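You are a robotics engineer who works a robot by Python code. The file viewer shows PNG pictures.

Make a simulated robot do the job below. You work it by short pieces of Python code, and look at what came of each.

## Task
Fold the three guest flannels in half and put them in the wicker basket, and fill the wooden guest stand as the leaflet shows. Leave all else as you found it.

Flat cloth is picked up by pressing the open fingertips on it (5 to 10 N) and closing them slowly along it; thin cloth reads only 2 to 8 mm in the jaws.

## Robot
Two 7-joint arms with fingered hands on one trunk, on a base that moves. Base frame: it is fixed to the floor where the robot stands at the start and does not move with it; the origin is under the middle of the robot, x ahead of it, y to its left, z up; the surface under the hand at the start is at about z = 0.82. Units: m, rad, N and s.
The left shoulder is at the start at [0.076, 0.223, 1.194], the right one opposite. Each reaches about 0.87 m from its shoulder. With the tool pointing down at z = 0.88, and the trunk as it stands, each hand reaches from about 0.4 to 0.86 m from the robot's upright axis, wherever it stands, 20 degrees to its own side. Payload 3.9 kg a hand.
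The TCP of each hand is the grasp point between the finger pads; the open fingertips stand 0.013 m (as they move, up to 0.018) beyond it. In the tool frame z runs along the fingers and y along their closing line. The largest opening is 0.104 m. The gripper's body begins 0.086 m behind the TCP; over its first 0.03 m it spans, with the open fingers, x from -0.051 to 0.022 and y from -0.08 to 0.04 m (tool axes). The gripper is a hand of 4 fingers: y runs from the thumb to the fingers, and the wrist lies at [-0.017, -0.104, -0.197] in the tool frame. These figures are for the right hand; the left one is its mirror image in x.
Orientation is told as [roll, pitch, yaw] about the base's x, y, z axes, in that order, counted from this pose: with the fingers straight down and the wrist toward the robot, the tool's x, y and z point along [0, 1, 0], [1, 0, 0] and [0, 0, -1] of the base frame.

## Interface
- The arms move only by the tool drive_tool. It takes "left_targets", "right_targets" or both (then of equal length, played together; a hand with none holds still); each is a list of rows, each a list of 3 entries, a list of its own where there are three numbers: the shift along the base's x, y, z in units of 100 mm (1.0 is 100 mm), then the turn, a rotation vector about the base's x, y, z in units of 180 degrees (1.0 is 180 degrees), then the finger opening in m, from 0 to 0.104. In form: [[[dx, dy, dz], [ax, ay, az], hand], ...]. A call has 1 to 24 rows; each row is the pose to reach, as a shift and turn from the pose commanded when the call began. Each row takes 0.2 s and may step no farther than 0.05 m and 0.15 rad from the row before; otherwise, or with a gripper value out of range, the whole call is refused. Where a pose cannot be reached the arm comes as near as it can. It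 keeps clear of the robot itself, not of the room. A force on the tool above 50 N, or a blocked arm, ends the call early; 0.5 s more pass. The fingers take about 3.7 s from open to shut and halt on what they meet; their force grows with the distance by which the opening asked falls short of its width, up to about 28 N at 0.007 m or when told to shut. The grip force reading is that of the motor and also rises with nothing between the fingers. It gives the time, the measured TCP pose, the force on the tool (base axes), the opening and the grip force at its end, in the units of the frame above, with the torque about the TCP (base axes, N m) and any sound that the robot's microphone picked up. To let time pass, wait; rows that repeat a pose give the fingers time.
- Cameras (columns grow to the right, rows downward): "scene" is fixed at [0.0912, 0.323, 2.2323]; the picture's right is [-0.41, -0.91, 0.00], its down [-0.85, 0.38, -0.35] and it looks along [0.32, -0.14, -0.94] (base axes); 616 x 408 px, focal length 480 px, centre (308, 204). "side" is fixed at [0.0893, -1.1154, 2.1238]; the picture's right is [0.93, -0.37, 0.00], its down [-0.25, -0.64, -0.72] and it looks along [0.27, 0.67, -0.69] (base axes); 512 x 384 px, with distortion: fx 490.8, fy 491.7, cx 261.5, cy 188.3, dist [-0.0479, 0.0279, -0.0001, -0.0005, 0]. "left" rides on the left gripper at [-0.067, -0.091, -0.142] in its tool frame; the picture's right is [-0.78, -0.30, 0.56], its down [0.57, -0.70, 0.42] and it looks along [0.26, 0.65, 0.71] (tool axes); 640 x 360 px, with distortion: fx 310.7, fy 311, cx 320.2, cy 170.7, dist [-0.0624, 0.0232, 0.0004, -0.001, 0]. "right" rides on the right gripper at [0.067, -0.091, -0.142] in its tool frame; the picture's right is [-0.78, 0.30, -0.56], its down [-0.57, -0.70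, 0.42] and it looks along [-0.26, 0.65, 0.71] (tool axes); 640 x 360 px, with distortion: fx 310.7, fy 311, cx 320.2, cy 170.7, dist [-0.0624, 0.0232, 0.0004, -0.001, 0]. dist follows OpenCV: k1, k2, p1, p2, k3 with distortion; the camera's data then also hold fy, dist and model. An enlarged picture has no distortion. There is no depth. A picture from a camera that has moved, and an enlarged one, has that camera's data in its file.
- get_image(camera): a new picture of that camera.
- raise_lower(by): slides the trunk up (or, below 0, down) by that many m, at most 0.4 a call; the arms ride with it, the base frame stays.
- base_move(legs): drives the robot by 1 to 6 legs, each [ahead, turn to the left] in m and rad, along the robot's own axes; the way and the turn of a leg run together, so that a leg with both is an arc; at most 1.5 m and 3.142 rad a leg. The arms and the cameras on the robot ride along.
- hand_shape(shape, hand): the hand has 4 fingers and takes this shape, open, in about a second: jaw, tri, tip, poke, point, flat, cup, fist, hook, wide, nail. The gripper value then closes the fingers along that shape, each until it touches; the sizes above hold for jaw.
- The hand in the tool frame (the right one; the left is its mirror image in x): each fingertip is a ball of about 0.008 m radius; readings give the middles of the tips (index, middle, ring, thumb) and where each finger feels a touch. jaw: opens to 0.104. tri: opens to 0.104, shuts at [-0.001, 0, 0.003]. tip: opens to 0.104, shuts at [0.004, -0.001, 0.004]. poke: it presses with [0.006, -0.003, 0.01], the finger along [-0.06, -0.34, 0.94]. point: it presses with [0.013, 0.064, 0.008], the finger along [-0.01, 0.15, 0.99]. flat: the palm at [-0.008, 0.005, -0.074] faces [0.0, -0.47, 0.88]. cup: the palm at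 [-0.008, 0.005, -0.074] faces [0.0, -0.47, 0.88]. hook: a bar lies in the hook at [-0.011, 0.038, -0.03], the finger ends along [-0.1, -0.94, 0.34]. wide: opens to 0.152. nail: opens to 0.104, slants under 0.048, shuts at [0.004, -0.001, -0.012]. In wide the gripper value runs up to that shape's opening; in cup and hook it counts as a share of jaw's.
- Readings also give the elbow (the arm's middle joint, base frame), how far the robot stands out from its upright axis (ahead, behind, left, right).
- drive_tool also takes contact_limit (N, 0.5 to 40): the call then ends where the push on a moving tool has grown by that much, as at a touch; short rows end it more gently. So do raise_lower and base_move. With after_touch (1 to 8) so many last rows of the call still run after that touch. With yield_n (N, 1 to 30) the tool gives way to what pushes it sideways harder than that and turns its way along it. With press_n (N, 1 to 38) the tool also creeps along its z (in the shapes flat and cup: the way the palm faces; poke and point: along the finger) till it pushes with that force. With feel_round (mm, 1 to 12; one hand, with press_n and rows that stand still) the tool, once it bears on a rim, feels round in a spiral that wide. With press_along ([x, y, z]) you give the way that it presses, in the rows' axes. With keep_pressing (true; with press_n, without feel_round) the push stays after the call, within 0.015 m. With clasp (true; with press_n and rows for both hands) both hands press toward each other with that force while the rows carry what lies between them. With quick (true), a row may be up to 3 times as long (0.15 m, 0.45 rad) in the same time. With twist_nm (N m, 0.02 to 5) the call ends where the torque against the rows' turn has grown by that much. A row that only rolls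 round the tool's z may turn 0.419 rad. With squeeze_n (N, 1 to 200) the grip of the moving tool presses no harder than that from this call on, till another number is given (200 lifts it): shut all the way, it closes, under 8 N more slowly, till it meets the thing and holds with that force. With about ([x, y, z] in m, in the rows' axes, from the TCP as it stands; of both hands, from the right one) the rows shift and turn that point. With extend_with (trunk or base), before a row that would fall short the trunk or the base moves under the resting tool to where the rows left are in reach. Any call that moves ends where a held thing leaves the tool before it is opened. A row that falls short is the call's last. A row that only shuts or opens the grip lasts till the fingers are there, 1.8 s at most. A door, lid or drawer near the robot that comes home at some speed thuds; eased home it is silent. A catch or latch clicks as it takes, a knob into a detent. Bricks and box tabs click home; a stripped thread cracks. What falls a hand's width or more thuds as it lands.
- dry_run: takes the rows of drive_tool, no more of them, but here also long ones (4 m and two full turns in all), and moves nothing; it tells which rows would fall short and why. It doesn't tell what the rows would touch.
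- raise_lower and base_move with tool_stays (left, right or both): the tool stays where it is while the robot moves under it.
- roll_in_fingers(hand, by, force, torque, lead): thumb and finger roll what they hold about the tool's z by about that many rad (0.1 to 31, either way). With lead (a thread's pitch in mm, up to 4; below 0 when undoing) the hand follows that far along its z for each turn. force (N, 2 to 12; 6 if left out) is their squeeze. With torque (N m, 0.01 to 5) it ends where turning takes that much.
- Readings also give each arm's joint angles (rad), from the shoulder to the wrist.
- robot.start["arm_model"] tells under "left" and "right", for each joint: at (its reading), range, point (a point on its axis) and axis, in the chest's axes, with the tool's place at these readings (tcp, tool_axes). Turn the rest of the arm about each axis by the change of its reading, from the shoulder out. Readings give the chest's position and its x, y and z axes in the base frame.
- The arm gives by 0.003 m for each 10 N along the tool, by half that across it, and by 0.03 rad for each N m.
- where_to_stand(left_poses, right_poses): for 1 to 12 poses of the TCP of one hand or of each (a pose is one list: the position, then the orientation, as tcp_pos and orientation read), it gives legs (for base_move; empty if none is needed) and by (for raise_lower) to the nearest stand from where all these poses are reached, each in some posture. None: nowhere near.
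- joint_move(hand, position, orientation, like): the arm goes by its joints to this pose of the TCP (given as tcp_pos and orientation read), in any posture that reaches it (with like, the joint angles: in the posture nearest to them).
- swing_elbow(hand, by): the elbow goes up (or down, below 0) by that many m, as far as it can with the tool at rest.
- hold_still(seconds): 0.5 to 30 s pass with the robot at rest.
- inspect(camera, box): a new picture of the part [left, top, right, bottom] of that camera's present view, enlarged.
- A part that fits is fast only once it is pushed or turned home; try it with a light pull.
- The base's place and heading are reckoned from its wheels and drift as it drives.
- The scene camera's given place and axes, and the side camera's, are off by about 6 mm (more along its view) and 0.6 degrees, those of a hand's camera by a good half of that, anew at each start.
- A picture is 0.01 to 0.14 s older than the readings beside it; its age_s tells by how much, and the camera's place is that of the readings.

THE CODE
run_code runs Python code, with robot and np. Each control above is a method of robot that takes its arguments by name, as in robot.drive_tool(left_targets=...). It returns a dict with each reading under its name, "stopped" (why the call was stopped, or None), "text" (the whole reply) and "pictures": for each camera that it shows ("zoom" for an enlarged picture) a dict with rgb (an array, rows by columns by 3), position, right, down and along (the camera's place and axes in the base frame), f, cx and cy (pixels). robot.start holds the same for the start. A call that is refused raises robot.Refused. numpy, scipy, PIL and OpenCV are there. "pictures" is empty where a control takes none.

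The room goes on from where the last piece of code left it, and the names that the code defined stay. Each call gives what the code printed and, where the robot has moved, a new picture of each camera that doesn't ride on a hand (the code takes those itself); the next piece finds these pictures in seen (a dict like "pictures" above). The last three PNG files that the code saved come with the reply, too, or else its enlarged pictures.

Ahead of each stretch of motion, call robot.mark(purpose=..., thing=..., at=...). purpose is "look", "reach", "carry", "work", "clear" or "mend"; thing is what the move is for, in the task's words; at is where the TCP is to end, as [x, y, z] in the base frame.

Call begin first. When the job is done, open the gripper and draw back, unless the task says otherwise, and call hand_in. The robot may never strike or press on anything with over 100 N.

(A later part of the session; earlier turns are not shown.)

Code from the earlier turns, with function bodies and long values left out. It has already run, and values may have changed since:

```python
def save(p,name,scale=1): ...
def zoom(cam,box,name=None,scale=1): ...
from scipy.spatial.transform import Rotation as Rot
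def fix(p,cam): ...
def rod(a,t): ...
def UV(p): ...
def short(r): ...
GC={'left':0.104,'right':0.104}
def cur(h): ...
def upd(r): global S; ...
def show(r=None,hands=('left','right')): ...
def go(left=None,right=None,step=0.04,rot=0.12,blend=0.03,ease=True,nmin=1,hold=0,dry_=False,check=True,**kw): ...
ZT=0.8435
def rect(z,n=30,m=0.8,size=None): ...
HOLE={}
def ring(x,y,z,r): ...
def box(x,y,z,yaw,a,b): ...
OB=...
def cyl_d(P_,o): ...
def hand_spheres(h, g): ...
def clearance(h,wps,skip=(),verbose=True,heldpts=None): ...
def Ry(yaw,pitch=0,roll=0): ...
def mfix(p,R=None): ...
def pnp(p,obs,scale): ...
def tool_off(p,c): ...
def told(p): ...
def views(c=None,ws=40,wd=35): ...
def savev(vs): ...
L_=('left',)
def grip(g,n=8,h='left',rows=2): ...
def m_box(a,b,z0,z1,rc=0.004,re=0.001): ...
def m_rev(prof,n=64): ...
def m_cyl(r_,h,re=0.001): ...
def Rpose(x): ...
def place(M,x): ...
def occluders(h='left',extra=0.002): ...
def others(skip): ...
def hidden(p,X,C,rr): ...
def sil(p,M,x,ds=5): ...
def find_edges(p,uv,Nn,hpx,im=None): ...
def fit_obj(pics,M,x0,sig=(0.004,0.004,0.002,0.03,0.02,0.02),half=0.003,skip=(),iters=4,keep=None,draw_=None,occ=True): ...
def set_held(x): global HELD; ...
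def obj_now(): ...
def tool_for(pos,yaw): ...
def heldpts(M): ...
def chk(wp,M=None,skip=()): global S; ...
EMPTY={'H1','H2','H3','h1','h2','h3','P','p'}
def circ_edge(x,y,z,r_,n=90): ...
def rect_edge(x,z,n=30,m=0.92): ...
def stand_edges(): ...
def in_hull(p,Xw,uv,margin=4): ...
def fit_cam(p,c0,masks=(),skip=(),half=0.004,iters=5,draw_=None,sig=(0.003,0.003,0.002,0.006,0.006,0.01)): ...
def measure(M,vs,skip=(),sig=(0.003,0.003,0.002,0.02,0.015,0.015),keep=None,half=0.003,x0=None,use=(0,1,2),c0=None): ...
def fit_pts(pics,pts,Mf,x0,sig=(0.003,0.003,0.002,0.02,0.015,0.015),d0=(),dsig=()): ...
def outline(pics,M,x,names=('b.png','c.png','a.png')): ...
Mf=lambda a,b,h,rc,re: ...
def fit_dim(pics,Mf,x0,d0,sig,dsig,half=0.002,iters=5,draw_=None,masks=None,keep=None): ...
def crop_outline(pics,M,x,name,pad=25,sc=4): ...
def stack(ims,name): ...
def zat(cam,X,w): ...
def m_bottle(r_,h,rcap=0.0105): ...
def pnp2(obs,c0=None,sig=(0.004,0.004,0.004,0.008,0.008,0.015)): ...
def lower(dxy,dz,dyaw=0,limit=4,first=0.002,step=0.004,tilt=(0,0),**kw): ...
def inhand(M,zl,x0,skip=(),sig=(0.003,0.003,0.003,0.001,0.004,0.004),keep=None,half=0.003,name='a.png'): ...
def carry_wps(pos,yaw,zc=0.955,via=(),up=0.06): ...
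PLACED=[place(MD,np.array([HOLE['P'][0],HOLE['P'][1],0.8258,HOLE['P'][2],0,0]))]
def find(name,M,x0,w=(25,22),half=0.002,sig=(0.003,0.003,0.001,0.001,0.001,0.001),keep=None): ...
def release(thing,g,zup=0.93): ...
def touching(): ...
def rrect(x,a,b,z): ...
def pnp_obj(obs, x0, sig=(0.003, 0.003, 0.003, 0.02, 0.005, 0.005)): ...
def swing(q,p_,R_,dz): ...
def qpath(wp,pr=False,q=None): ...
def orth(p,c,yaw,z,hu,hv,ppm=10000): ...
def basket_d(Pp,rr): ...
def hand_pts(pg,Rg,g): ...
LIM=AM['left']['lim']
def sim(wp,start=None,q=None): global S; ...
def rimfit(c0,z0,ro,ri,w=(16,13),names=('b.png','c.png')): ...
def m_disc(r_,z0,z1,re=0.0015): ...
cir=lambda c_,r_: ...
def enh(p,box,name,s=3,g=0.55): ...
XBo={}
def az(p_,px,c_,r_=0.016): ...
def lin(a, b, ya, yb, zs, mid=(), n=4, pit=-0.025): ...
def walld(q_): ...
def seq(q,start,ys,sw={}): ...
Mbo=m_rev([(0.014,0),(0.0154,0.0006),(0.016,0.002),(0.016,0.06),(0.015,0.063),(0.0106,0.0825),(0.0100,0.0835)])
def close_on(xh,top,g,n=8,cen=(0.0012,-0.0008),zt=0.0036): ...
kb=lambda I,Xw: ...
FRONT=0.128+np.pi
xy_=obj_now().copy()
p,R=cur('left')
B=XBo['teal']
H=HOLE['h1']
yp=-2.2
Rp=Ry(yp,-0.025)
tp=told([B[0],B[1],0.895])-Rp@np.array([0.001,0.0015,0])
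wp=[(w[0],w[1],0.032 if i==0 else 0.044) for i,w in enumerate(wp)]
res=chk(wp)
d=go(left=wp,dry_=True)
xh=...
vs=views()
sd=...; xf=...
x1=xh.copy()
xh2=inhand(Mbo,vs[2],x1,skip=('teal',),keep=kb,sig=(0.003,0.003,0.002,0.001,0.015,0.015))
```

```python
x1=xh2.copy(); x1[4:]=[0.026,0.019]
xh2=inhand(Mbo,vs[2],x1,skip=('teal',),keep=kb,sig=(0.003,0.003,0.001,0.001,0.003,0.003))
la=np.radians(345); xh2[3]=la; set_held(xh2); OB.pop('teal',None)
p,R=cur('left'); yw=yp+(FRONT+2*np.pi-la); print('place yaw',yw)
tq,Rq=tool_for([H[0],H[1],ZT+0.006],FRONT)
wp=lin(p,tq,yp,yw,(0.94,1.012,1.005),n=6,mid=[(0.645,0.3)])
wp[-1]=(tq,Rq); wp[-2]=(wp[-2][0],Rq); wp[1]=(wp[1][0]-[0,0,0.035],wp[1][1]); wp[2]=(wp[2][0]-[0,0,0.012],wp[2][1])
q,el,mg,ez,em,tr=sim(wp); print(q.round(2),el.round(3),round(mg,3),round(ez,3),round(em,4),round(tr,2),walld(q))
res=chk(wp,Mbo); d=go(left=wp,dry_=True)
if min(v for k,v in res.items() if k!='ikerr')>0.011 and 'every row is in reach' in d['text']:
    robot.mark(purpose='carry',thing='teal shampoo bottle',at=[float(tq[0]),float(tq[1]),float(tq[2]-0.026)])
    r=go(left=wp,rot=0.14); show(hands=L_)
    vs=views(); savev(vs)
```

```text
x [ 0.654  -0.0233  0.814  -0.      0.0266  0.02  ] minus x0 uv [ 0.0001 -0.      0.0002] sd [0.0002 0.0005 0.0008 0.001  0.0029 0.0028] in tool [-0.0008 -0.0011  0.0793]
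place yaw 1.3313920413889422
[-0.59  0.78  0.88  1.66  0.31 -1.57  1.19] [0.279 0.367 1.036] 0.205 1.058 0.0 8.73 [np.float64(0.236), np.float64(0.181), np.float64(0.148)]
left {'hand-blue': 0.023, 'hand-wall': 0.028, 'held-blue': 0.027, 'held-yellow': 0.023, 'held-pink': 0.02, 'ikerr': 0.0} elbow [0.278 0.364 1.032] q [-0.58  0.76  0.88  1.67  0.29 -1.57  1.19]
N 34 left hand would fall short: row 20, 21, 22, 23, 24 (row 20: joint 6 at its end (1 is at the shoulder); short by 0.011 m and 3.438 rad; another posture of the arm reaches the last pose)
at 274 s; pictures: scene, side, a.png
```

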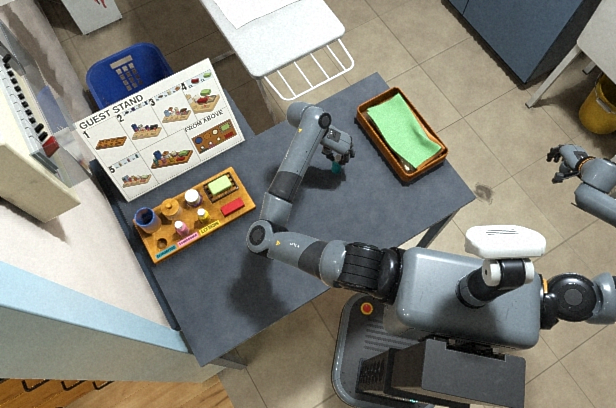

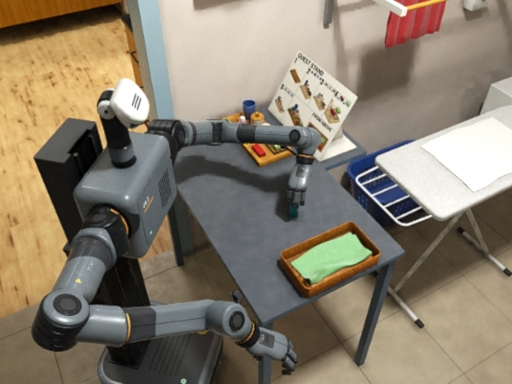

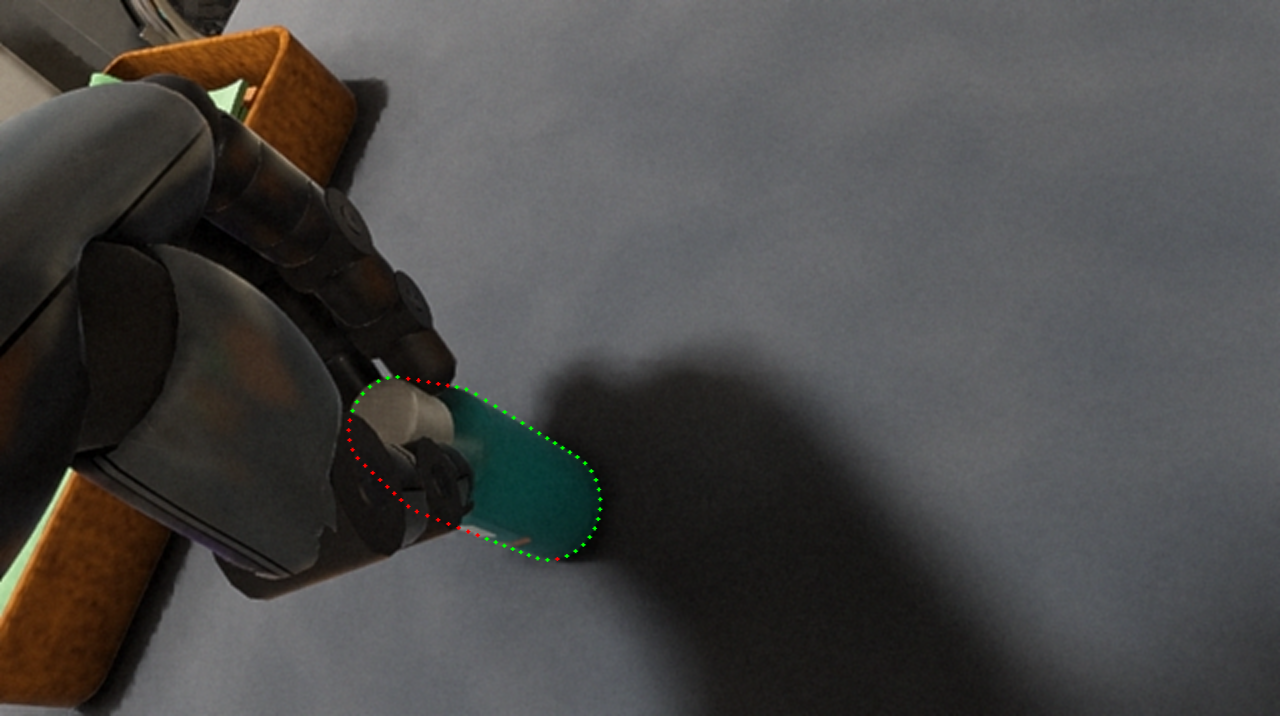

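```python
dy=np.cumsum([0.01,0.08,0.135]+[0.147]*19+[0.12,0.07])
vel=np.array([0,0.25,0.6,0.9]+[1]*16+[0.9,0.7,0.45,0.2]); fs=np.cumsum(vel)/vel.sum()
zz=np.interp(np.arange(24),[0,1,2,4,8,12,19,23],[p[2]+0.012,p[2]+0.034,p[2]+0.053,0.975,1.0,1.012,1.012,1.0])
pts_=[np.r_[p[:2]+(tq[:2]-p[:2])*f,z] for f,z in zip(fs,zz)]
rows=[[[float(a) for a in (q_-p)*10],[0,0,float(a_/np.pi)],float(GC['left'])] for q_,a_ in zip(pts_,dy)]
wpA=[(q_,rod([0,0,1],a_)@R) for q_,a_ in zip(pts_,dy)]
res=chk(wpA+[(tq,Rq)],Mbo)
rv=Rot.from_matrix(Rq@R.T).as_rotvec(); th=np.linalg.norm(rv); rv=-rv/th*(2*np.pi-th) if rv[2]<0 else rv
last=[[float(a) for a in (tq-p)*10],[float(a) for a in rv/np.pi],float(GC['left'])]
d=robot.dry_run(left_targets=rows); print(short(d))
d2=robot.dry_run(left_targets=rows[1:]+[last]); print(short(d2))
if min(v for k,v in res.items() if k!='ikerr')>0.011 and 'every row is in reach' in d['text'] and 'every row is in reach' in d2['text']:
    robot.mark(purpose='carry',thing='teal shampoo bottle',at=[float(tq[0]),float(tq[1]),float(tq[2]-0.026)])
    r=upd(robot.drive_tool(left_targets=rows)); show(hands=L_)
    if not r['stopped']:
        r=go(left=[(tq,Rq)]); show(hands=L_)
    vs=views(); savev(vs)
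```

```text
left {'hand-blue': 0.023, 'hand-wall': 0.024, 'held-blue': 0.025, 'held-yellow': 0.023, 'held-pink': 0.021, 'ikerr': 0.0} elbow [0.282 0.358 1.024] q [-0.54  0.74  0.9   1.67  0.26 -1.58  1.15]
every row is in reach 
every row is in reach 
t 279.7 stopped None base [0.0786, -0.0206, -0.61] chest [0.0812, -0.022, 1.1949]
left uv [0.7004 0.4897 1.0001] xyz [0.6405, 0.5658, 1.0001] ori [-0.005, -0.028, 1.007] F [0.1, -0.3, -0.9] gap 0.0133 gf 7.7 elb [0.269, 0.373, 1.046] q [-0.621, 0.771, 1.096, 1.765, 0.496, -1.524, 0.813]
  > left_touch: [[-0.0036, 0.0078, 0.0037], [0.0085, 0.01, 0.0033], -, [0.0011, -0.0086, 0.0025]]
  > left joints allow a turn about the tool's z of: [2.094, -0.873]
t 281.2 stopped None base [0.0785, -0.0206, -0.61] chest [0.0808, -0.022, 1.194]
left uv [0.7006 0.4895 0.9314] xyz [0.6407, 0.5657, 0.9314] ori [0.04, -0.04, 1.328] F [0.2, 0.4, -0.9] gap 0.0133 gf 7.8 elb [0.285, 0.359, 1.026] q [-0.536, 0.754, 0.897, 1.651, 0.26, -1.581, 1.148]
  > left_touch: [[-0.0034, 0.0085, 0.0036], [0.0096, 0.0101, 0.0041], -, [0.0016, -0.0091, 0.0028]]
  > left joints allow a turn about the tool's z of: [2.269, -0.873]
at 281 s; pictures: scene, side, a.png, b.png, c.png
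```

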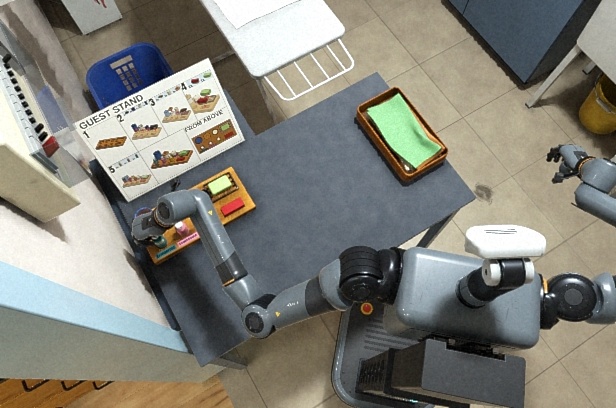

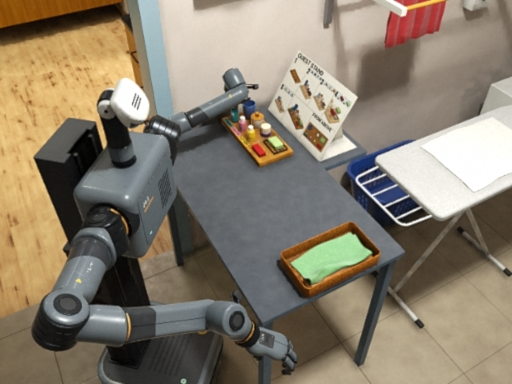

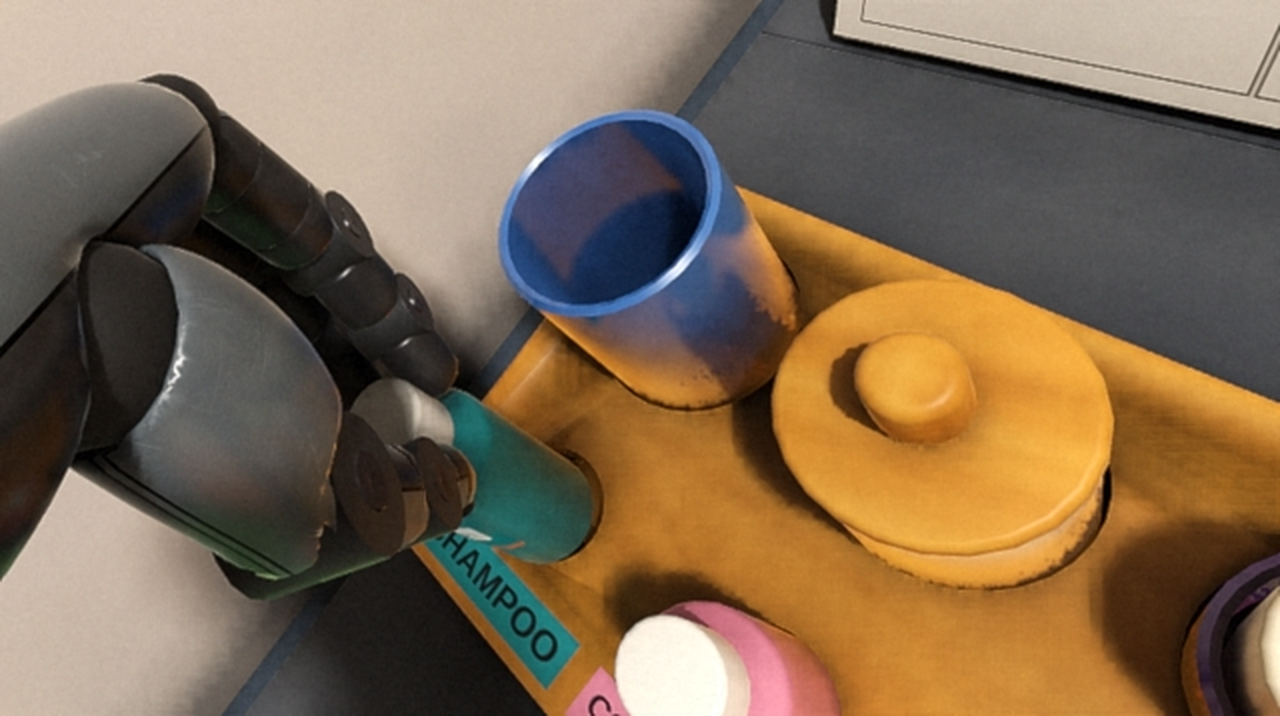

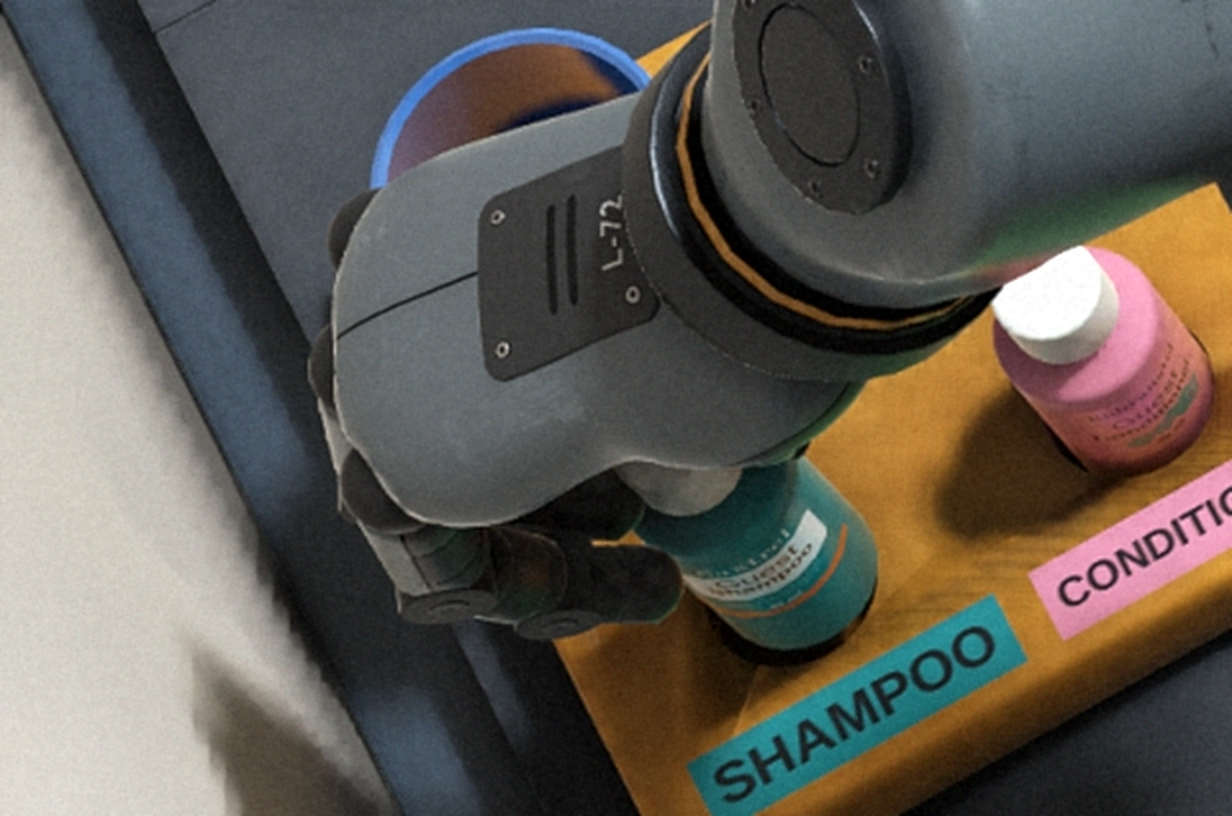

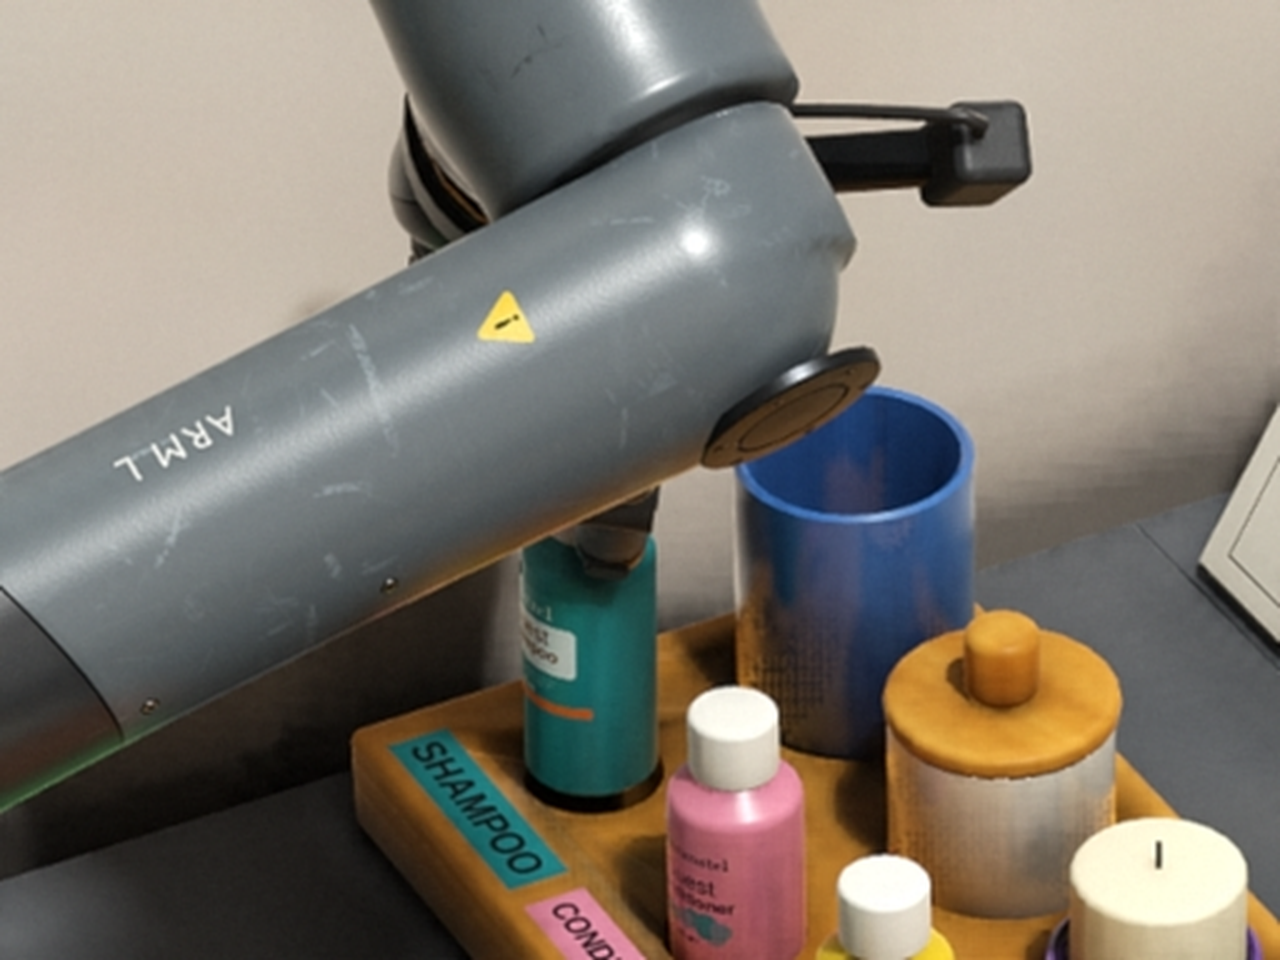

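```python
x0=obj_now()
xf,sd=fit_obj([fix(vs[0],'scene'),fix(vs[1],'side')],Mbo,x0,sig=(0.003,0.003,0.002,0.001,0.03,0.03),skip=('dish','soap','brush','blue','pink','grey'),keep=kb); print('fixed',xf.round(4),sd.round(4),'to hole',UV(np.r_[H[:2]-xf[:2],0]))
try:
    x,pics,c=measure(Mbo,vs,sig=(0.003,0.003,0.002,0.001,0.03,0.03),skip=('dish','soap','brush','grey','blue','pink'),keep=kb,x0=xf)
    print('to hole uv',UV(np.r_[H[:2]-x[:2],0]))
except Exception as e: print(repr(e))
```

```text
fixed [ 0.6362  0.5615  0.8496 -3.0147  0.0091  0.0206] [0.0003 0.0003 0.0004 0.001  0.0115 0.009 ] to hole [0.0019 0.003  0.    ]
cam [-1.3 -5.1 -3. ] [-0.13 -0.01  0.05] (27, 0.02) tool off [-0.0019 -0.0053 -0.0032]
obj [ 6.3630e-01  5.6150e-01  8.4930e-01 -3.0147e+00  1.7000e-03  2.2800e-02] minus expected uv [-0.0016 -0.0034 -0.0004] [-0.     -0.002   0.0174] sd [0.0002 0.0002 0.0003 0.001  0.006  0.0059]
to hole uv [0.0018 0.0029 0.    ]
at 281 s; pictures: b.png, c.png, a.png
```

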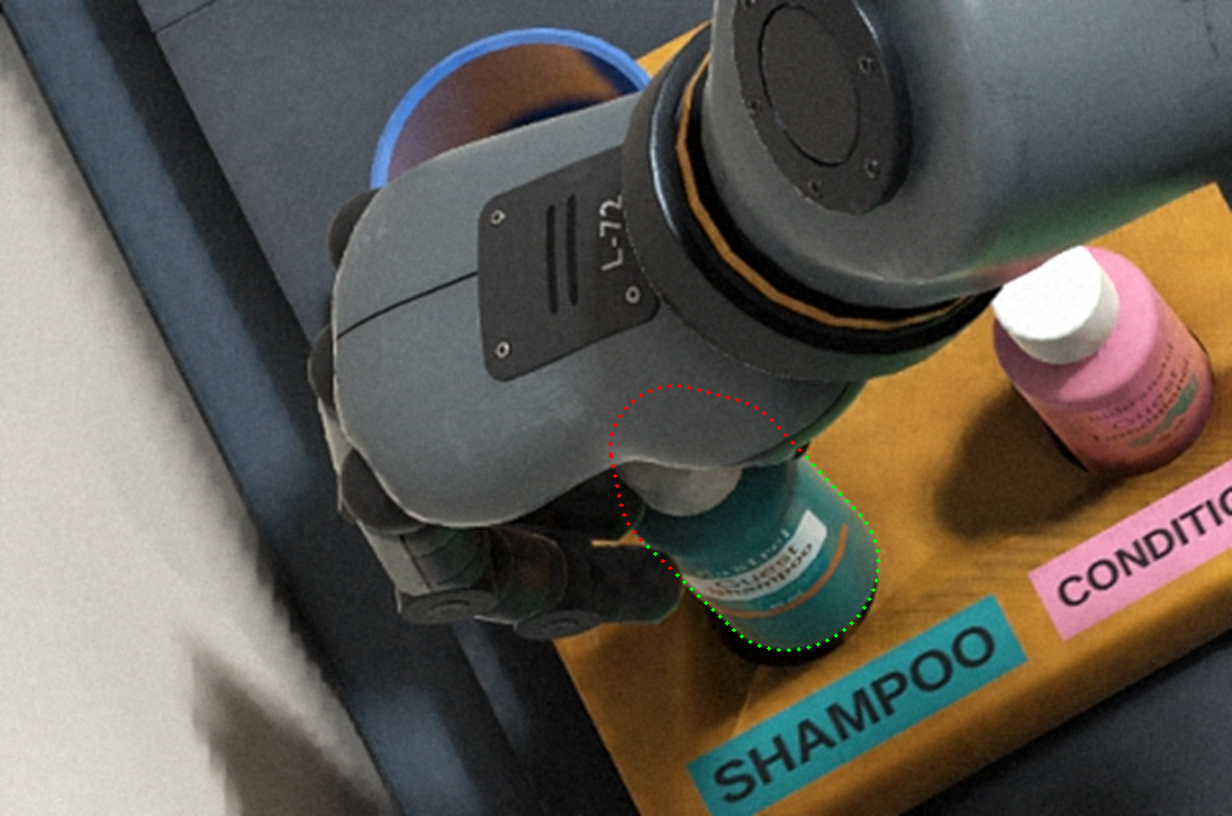

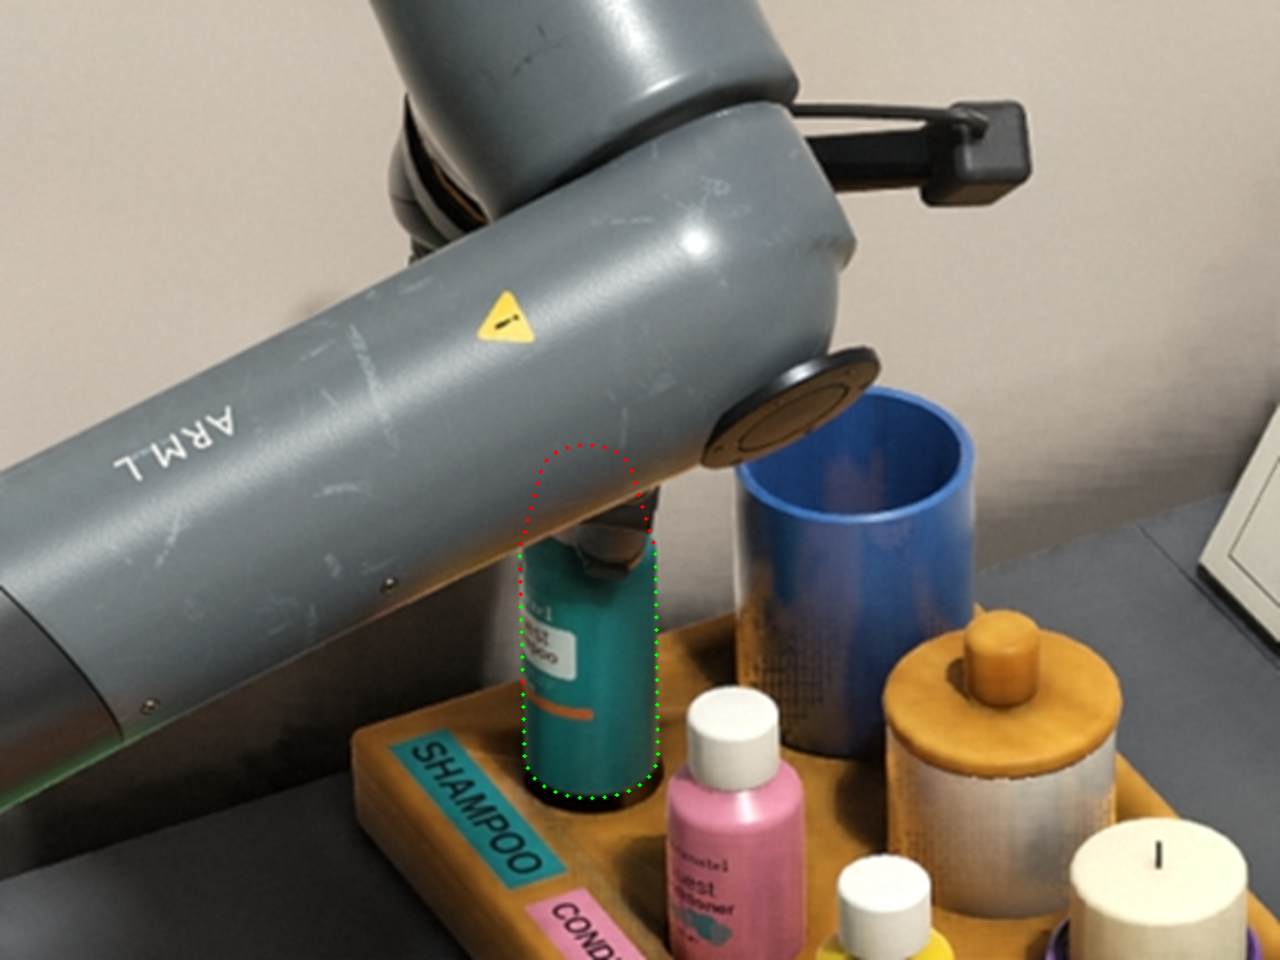

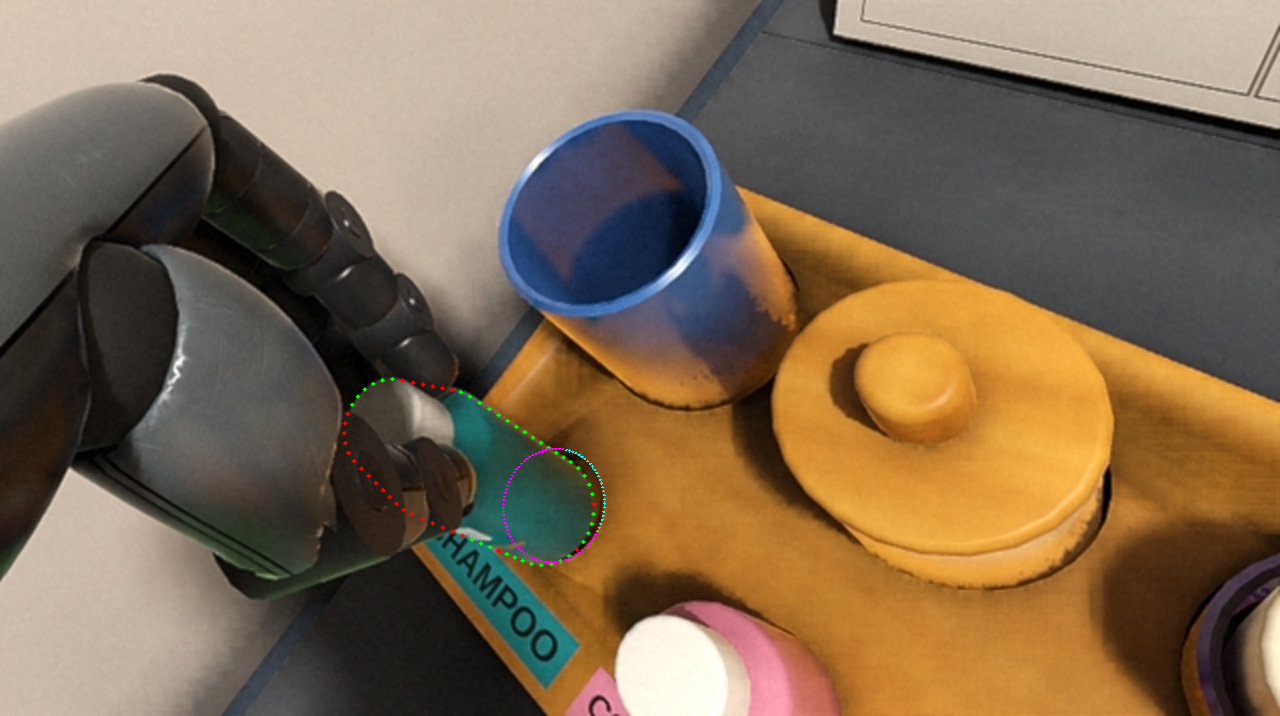

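```python
set_held(x)
r=lower(H[:2]-x[:2]-np.array([0.0002,0]),0.029,limit=4,first=0.002,step=0.004)
print(obj_now())
vs=views(); savev(vs)
```

```text
went down 0.0255
t 283.7 stopped stopped in row 9 (left hand): the force on the tool changed by as much as was asked; the commanded pose now lies on the row's line, as far along as the tool got base [0.0786, -0.0206, -0.61] chest [0.0805, -0.0222, 1.1939]
left uv [0.7023 0.4923 0.9059] xyz [0.6421, 0.5686, 0.9059] ori [0.04, -0.04, 1.326] F [-0.2, -0.4, 0.5] gap 0.0133 gf 7.9 elb [0.2841, 0.3539, 1.019] q [-0.522, 0.73, 0.862, 1.609, 0.234, -1.524, 1.159]
  > left_touch: [[-0.0045, 0.0079, 0.0043], [0.01, 0.0096, 0.0028], -, [0.0006, -0.009, 0.0024]]
  > left joints allow a turn about the tool's z of: [2.269, -1.571]
  > stopped in row 9 (left hand): the force on the tool changed by as much as was asked; the commanded pose now lies on the row's line, as far along as the tool got
[ 6.37692174e-01  5.64415537e-01  8.23803162e-01 -3.01670240e+00
  1.77377222e-03  2.27751797e-02]
at 284 s; pictures: scene, side, a.png, b.png, c.png
```

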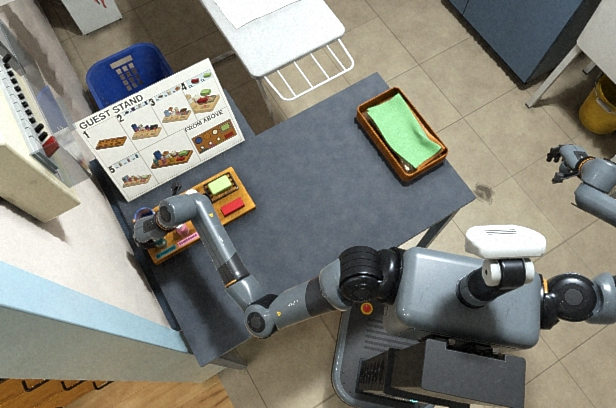

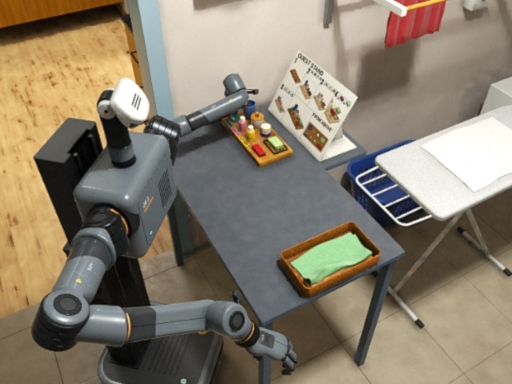

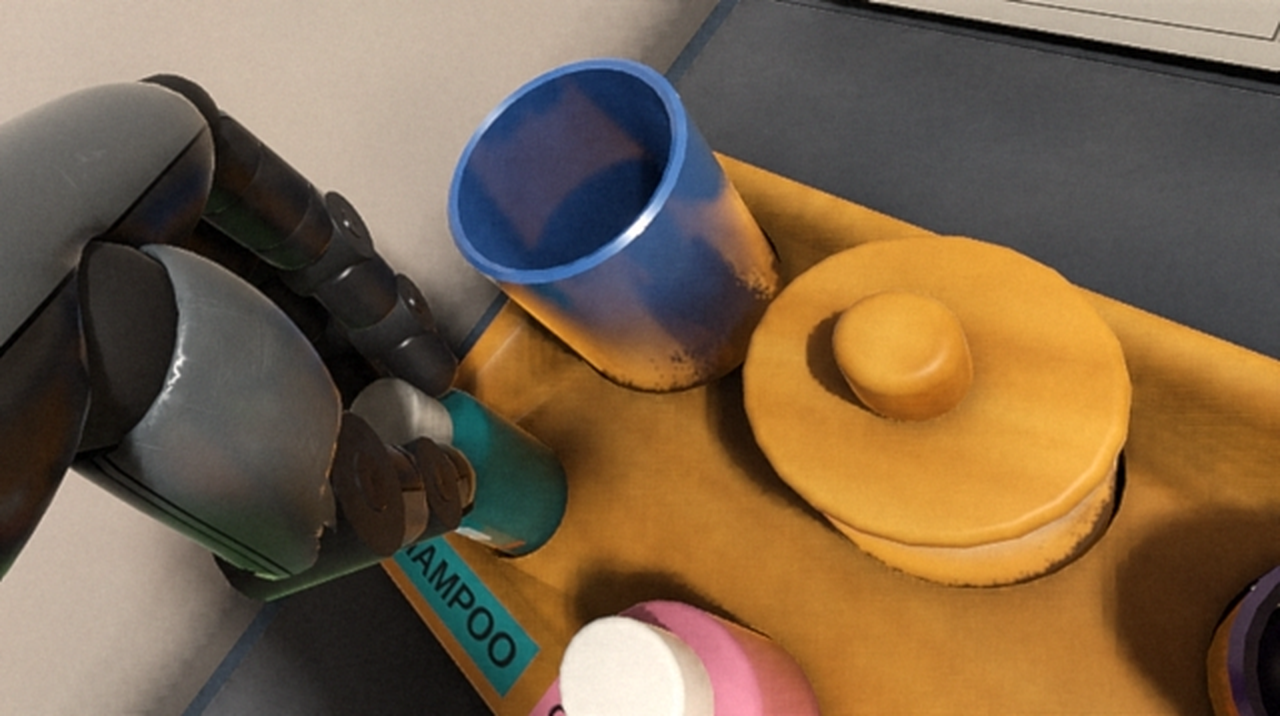

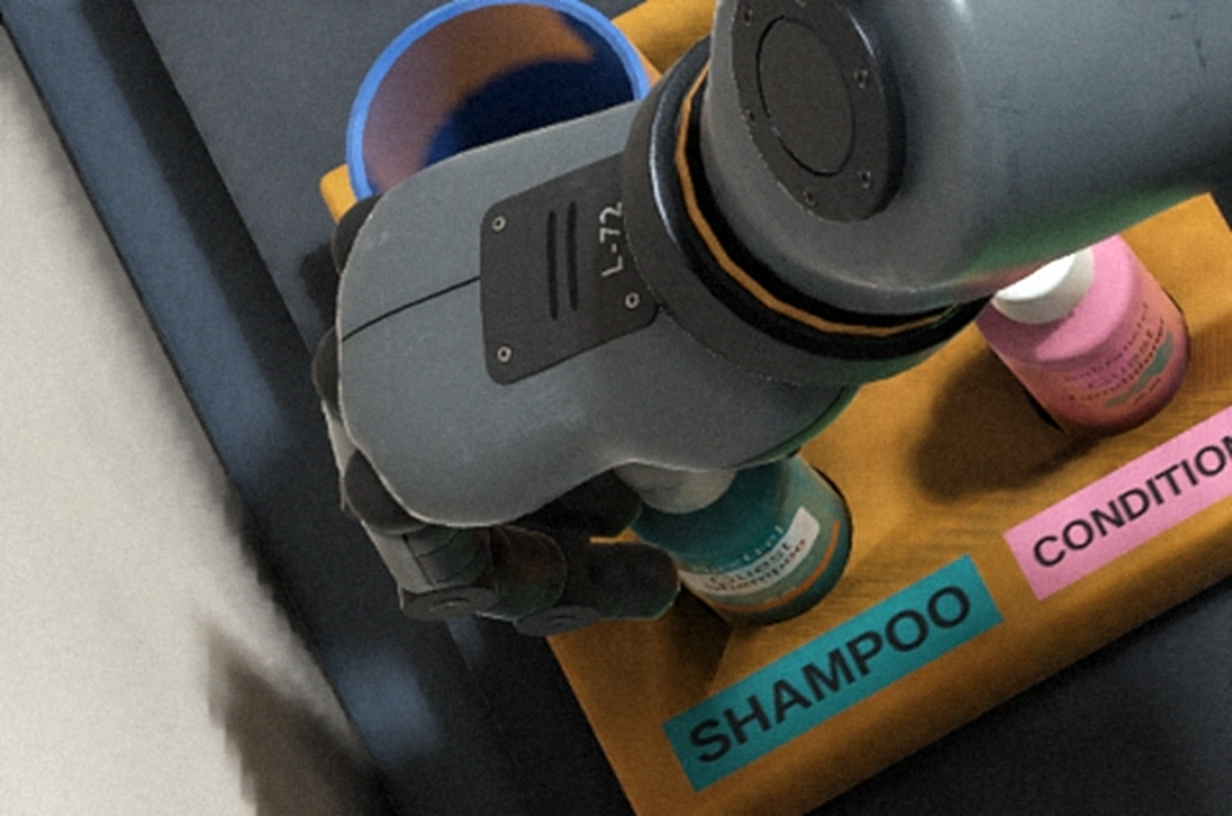

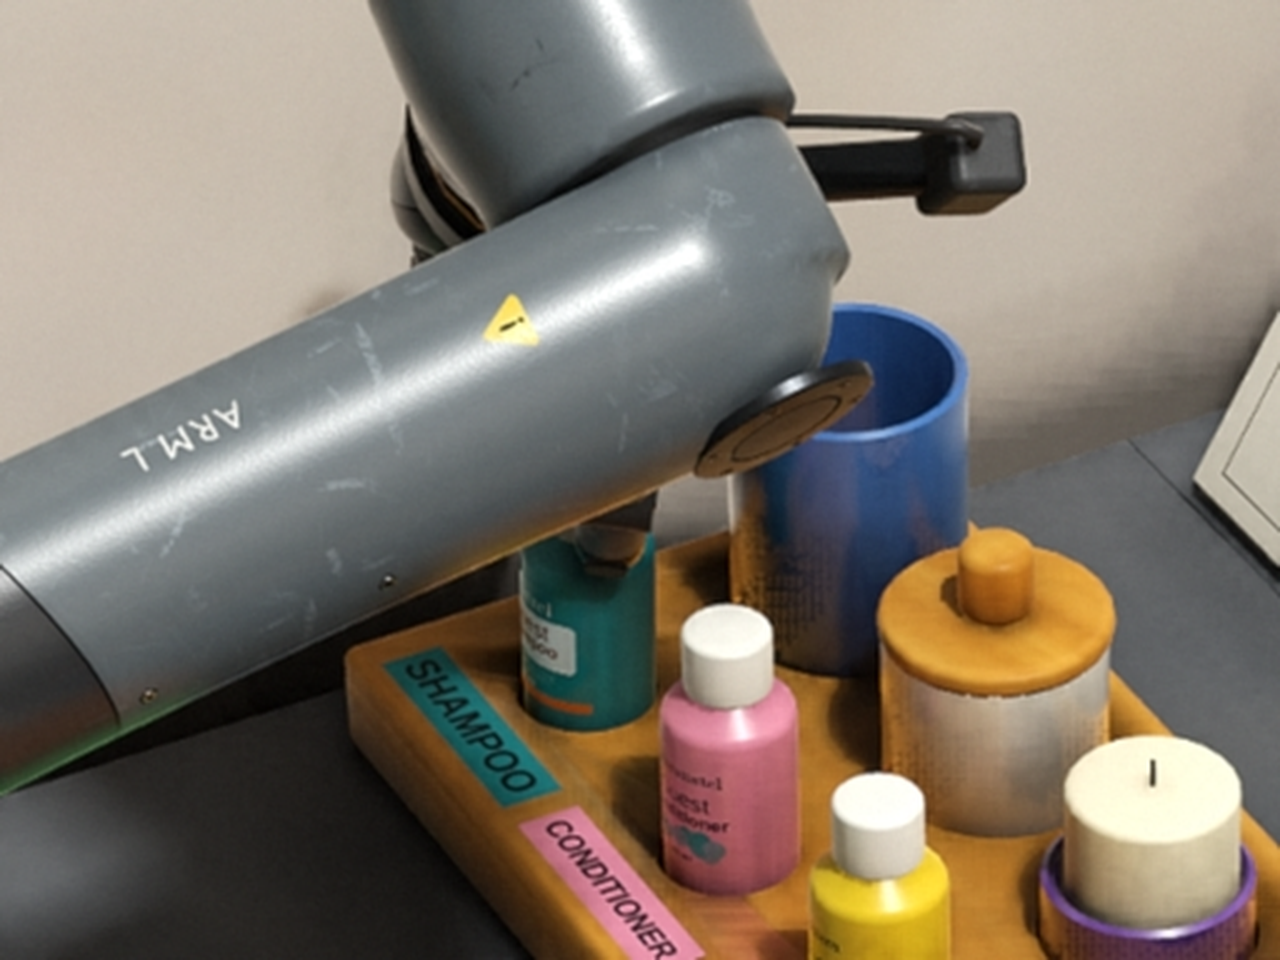

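```python
p,R=cur('left'); OB['teal']=[H[0],H[1],0.016,0.907]; EMPTY.discard('h1')
end=np.array([0.60,0.08,1.0])
g0=GC['left']; GC['left']=0.034
wp=[(np.r_[p[:2],0.955],R,0.034),(np.array([0.62,0.40,0.995]),Ry(0.9,-0.025),0.06),(end,Ry(-0.3,-0.025),0.09)]
res=chk(wp); d=go(left=wp,dry_=True); q,el,mg,ez,em,tr=sim(wp); print(q.round(2),el.round(3),round(mg,3),round(ez,3),round(em,4),round(tr,2))
GC['left']=g0
if min(v for k,v in res.items() if k!='ikerr')>0.003 and 'every row is in reach' in d['text']:
    robot.mark(purpose='clear',thing='teal shampoo bottle',at=[float(a) for a in end])
    r=upd(robot.drive_tool(left_targets=[[[0,0,0],[0,0,0],0.034]])); GC['left']=0.034; show(hands=L_)
    if touching()==0:
        r=go(left=wp); show()
    cs=np.array([0.69,0.46,0.86])
    save(zat('scene',cs,80),'a.png',2); save(zat('side',cs,50),'b.png',2.5)
```

```text
left {'hand-blue': 0.017, 'hand-pink': 0.027, 'hand-teal': 0.006, 'hand-wall': 0.018, 'arm-table': -0.019, 'ikerr': 0.011} elbow [ 0.328 -0.058  0.968] q [ 0.56 -0.4   0.73  2.51 -0.46 -1.98 -0.62]
N 18 left hand would fall short: row 14, 15, 16, 17, 18 (row 14: the arm would meet the robot's body; short by 0.022 m and 0.087 rad; another posture of the arm reaches the last pose) 
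[ 0.59 -0.4   0.76  2.51 -0.47 -1.98 -0.65] [ 0.333 -0.062  0.973] 0.0 1.037 0.0097 10.12
at 284 s; pictures: scene, side
```

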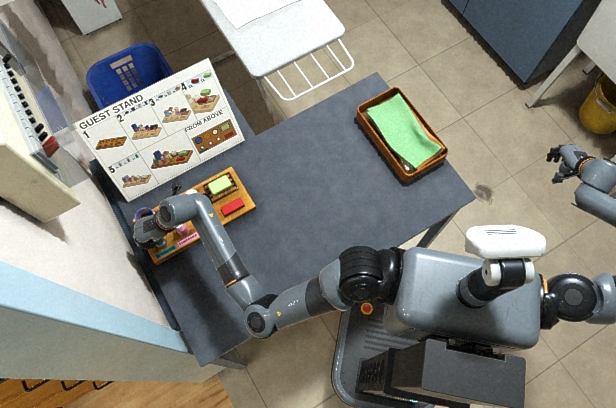

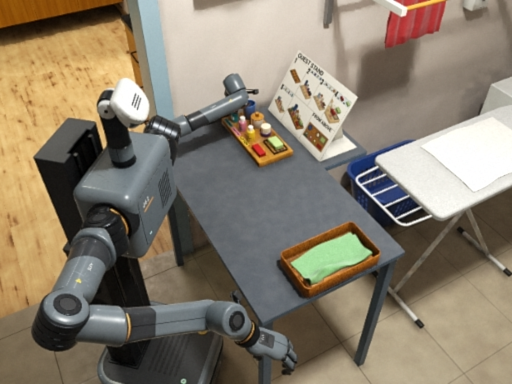

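```python
GC['left']=0.034
for end,ye in (([0.74,0.10,1.0],0.0),([0.74,0.10,1.0],0.5),([0.70,0.12,1.0],-0.6),([0.76,0.12,0.99],0.3),([0.52,0.40,1.0],0.0),([0.55,0.42,1.02],0.3)):
    end=np.array(end); mid=p*0.65+end*0.35; mid[2]=0.99
    wp=[(np.r_[p[:2],0.955],R,0.034),(mid,Ry(1.326*0.65+ye*0.35,-0.025),0.05),(end,Ry(ye,-0.025),0.09)]
    print(end,ye); res=chk(wp); d=go(left=wp,dry_=True); q,el,mg,ez,em,tr=sim(wp); print('  ',round(mg,3),round(ez,3),round(em,4),round(tr,2))
GC['left']=g0
```

```text
[0.74 0.1  1.  ] 0.0
left {'hand-blue': 0.017, 'hand-pink': 0.027, 'hand-teal': 0.006, 'hand-wall': 0.018, 'ikerr': 0.0} elbow [0.397 0.323 1.033] q [-0.16  0.96  0.28  2.23  0.57 -1.58  0.87]
N 15 every row is in reach 
   0.252 1.035 0.0 3.04
[0.74 0.1  1.  ] 0.5
left {'hand-blue': 0.017, 'hand-pink': 0.027, 'hand-teal': 0.006, 'hand-wall': 0.018, 'ikerr': 0.0} elbow [0.431 0.288 1.023] q [ 0.04  0.92  0.09  2.16  0.34 -1.92  1.29]
N 15 every row is in reach 
   0.092 1.03 0.0 3.08
[0.7  0.12 1.  ] -0.6
left {'hand-blue': 0.017, 'hand-pink': 0.027, 'hand-teal': 0.006, 'hand-wall': 0.018, 'ikerr': 0.0} elbow [0.344 0.354 1.04 ] q [-0.39  0.92  0.59  2.29  1.05 -1.38  0.2 ]
N 19 every row is in reach 
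   0.186 1.041 0.0 3.98
[0.76 0.12 0.99] 0.3
left {'hand-blue': 0.017, 'hand-pink': 0.027, 'hand-teal': 0.006, 'hand-wall': 0.018, 'ikerr': 0.0} elbow [0.413 0.308 1.028] q [-0.07  0.95  0.2   2.13  0.43 -1.7   1.09]
N 15 every row is in reach 
   0.252 1.03 0.0 2.72
[0.52 0.4  1.  ] 0.0
left {'hand-blue': 0.017, 'hand-pink': 0.027, 'hand-teal': 0.006, 'hand-wall': 0.018, 'ikerr': 0.0} elbow [0.112 0.316 1.029] q [-0.9   0.27  1.3   2.44  1.19 -1.43 -0.03]
N 14 every row is in reach 
   0.081 1.031 0.0 4.59
[0.55 0.42 1.02] 0.3
left {'hand-blue': 0.017, 'hand-pink': 0.027, 'hand-teal': 0.006, 'hand-wall': 0.018, 'ikerr': 0.0} elbow [0.149 0.334 1.023] q [-0.82  0.38  1.27  2.41  0.94 -1.51  0.31]
N 12 every row is in reach 
   0.117 1.031 0.0 3.65
at 284 s; pictures: scene, side
```

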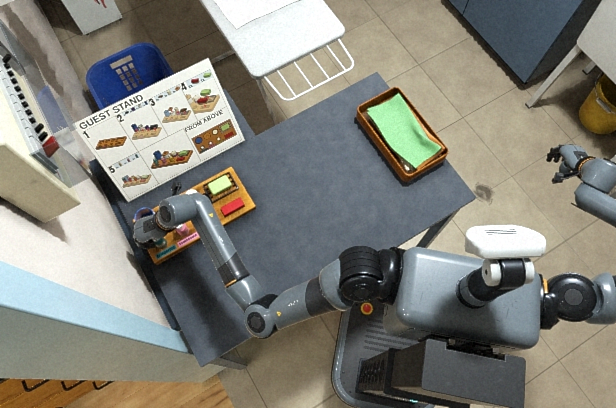

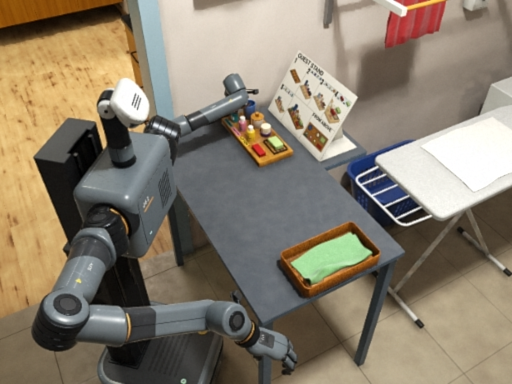

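```python
end=np.array([0.74,0.10,1.0]); ye=0.1; mid=p*0.65+end*0.35; mid[2]=0.99
wp=[(np.r_[p[:2],0.955],R,0.034),(mid,Ry(1.326*0.65+ye*0.35,-0.025),0.034),(end,Ry(ye,-0.025),0.09)]
robot.mark(purpose='clear',thing='teal shampoo bottle',at=[float(a) for a in end])
r=upd(robot.drive_tool(left_targets=[[[0,0,0],[0,0,0],0.034]])); GC['left']=0.034; show(hands=L_)
if touching()==0:
    r=go(left=wp); show()
cs=np.array([0.69,0.46,0.86])
zs=zat('scene',cs,90); zd=zat('side',cs,50); save(zs,'a.png',2); save(zd,'b.png',2.5)
save(zoom('scene',[330,75,490,195]),'c.png',2)
```

```text
t 285.1 stopped None base [0.0786, -0.0206, -0.61] chest [0.0808, -0.022, 1.194]
left uv [0.7025 0.4923 0.9055] xyz [0.6423, 0.5687, 0.9055] ori [0.04, -0.04, 1.326] F [0.1, 0.3, -0.4] gap 0.033 gf 0.0 elb [0.2841, 0.3539, 1.019] q [-0.522, 0.73, 0.862, 1.609, 0.234, -1.522, 1.159]
  > left joints allow a turn about the tool's z of: [2.269, -1.571]
t 288.6 stopped None base [0.0785, -0.0206, -0.61] chest [0.0811, -0.0222, 1.1935]
left uv [0.7462 0.015  0.9998] xyz [0.7397, 0.0994, 0.9998] ori [0.0, -0.024, 0.101] F [0.0, 0.0, -0.5] gap 0.0908 gf 0.1 elb [0.404, 0.319, 1.0309] q [-0.124, 0.956, 0.257, 2.225, 0.525, -1.649, 0.955]
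right uv [ 0.2752 -0.6084  0.9592] xyz [0.3423, -0.5733, 0.9592] ori [0.002, 0.002, -0.515] F [0.0, -0.1, -0.8] gap 0.0493 gf 0.0 elb [-0.077, -0.5081, 1.2969] q [1.789, 1.754, -2.19, 2.283, 0.848, -0.618, 1.161]
  > left joints allow a turn about the tool's z of: [4.014, -1.745]
at 289 s; pictures: scene, side, a.png, b.png, c.png
```

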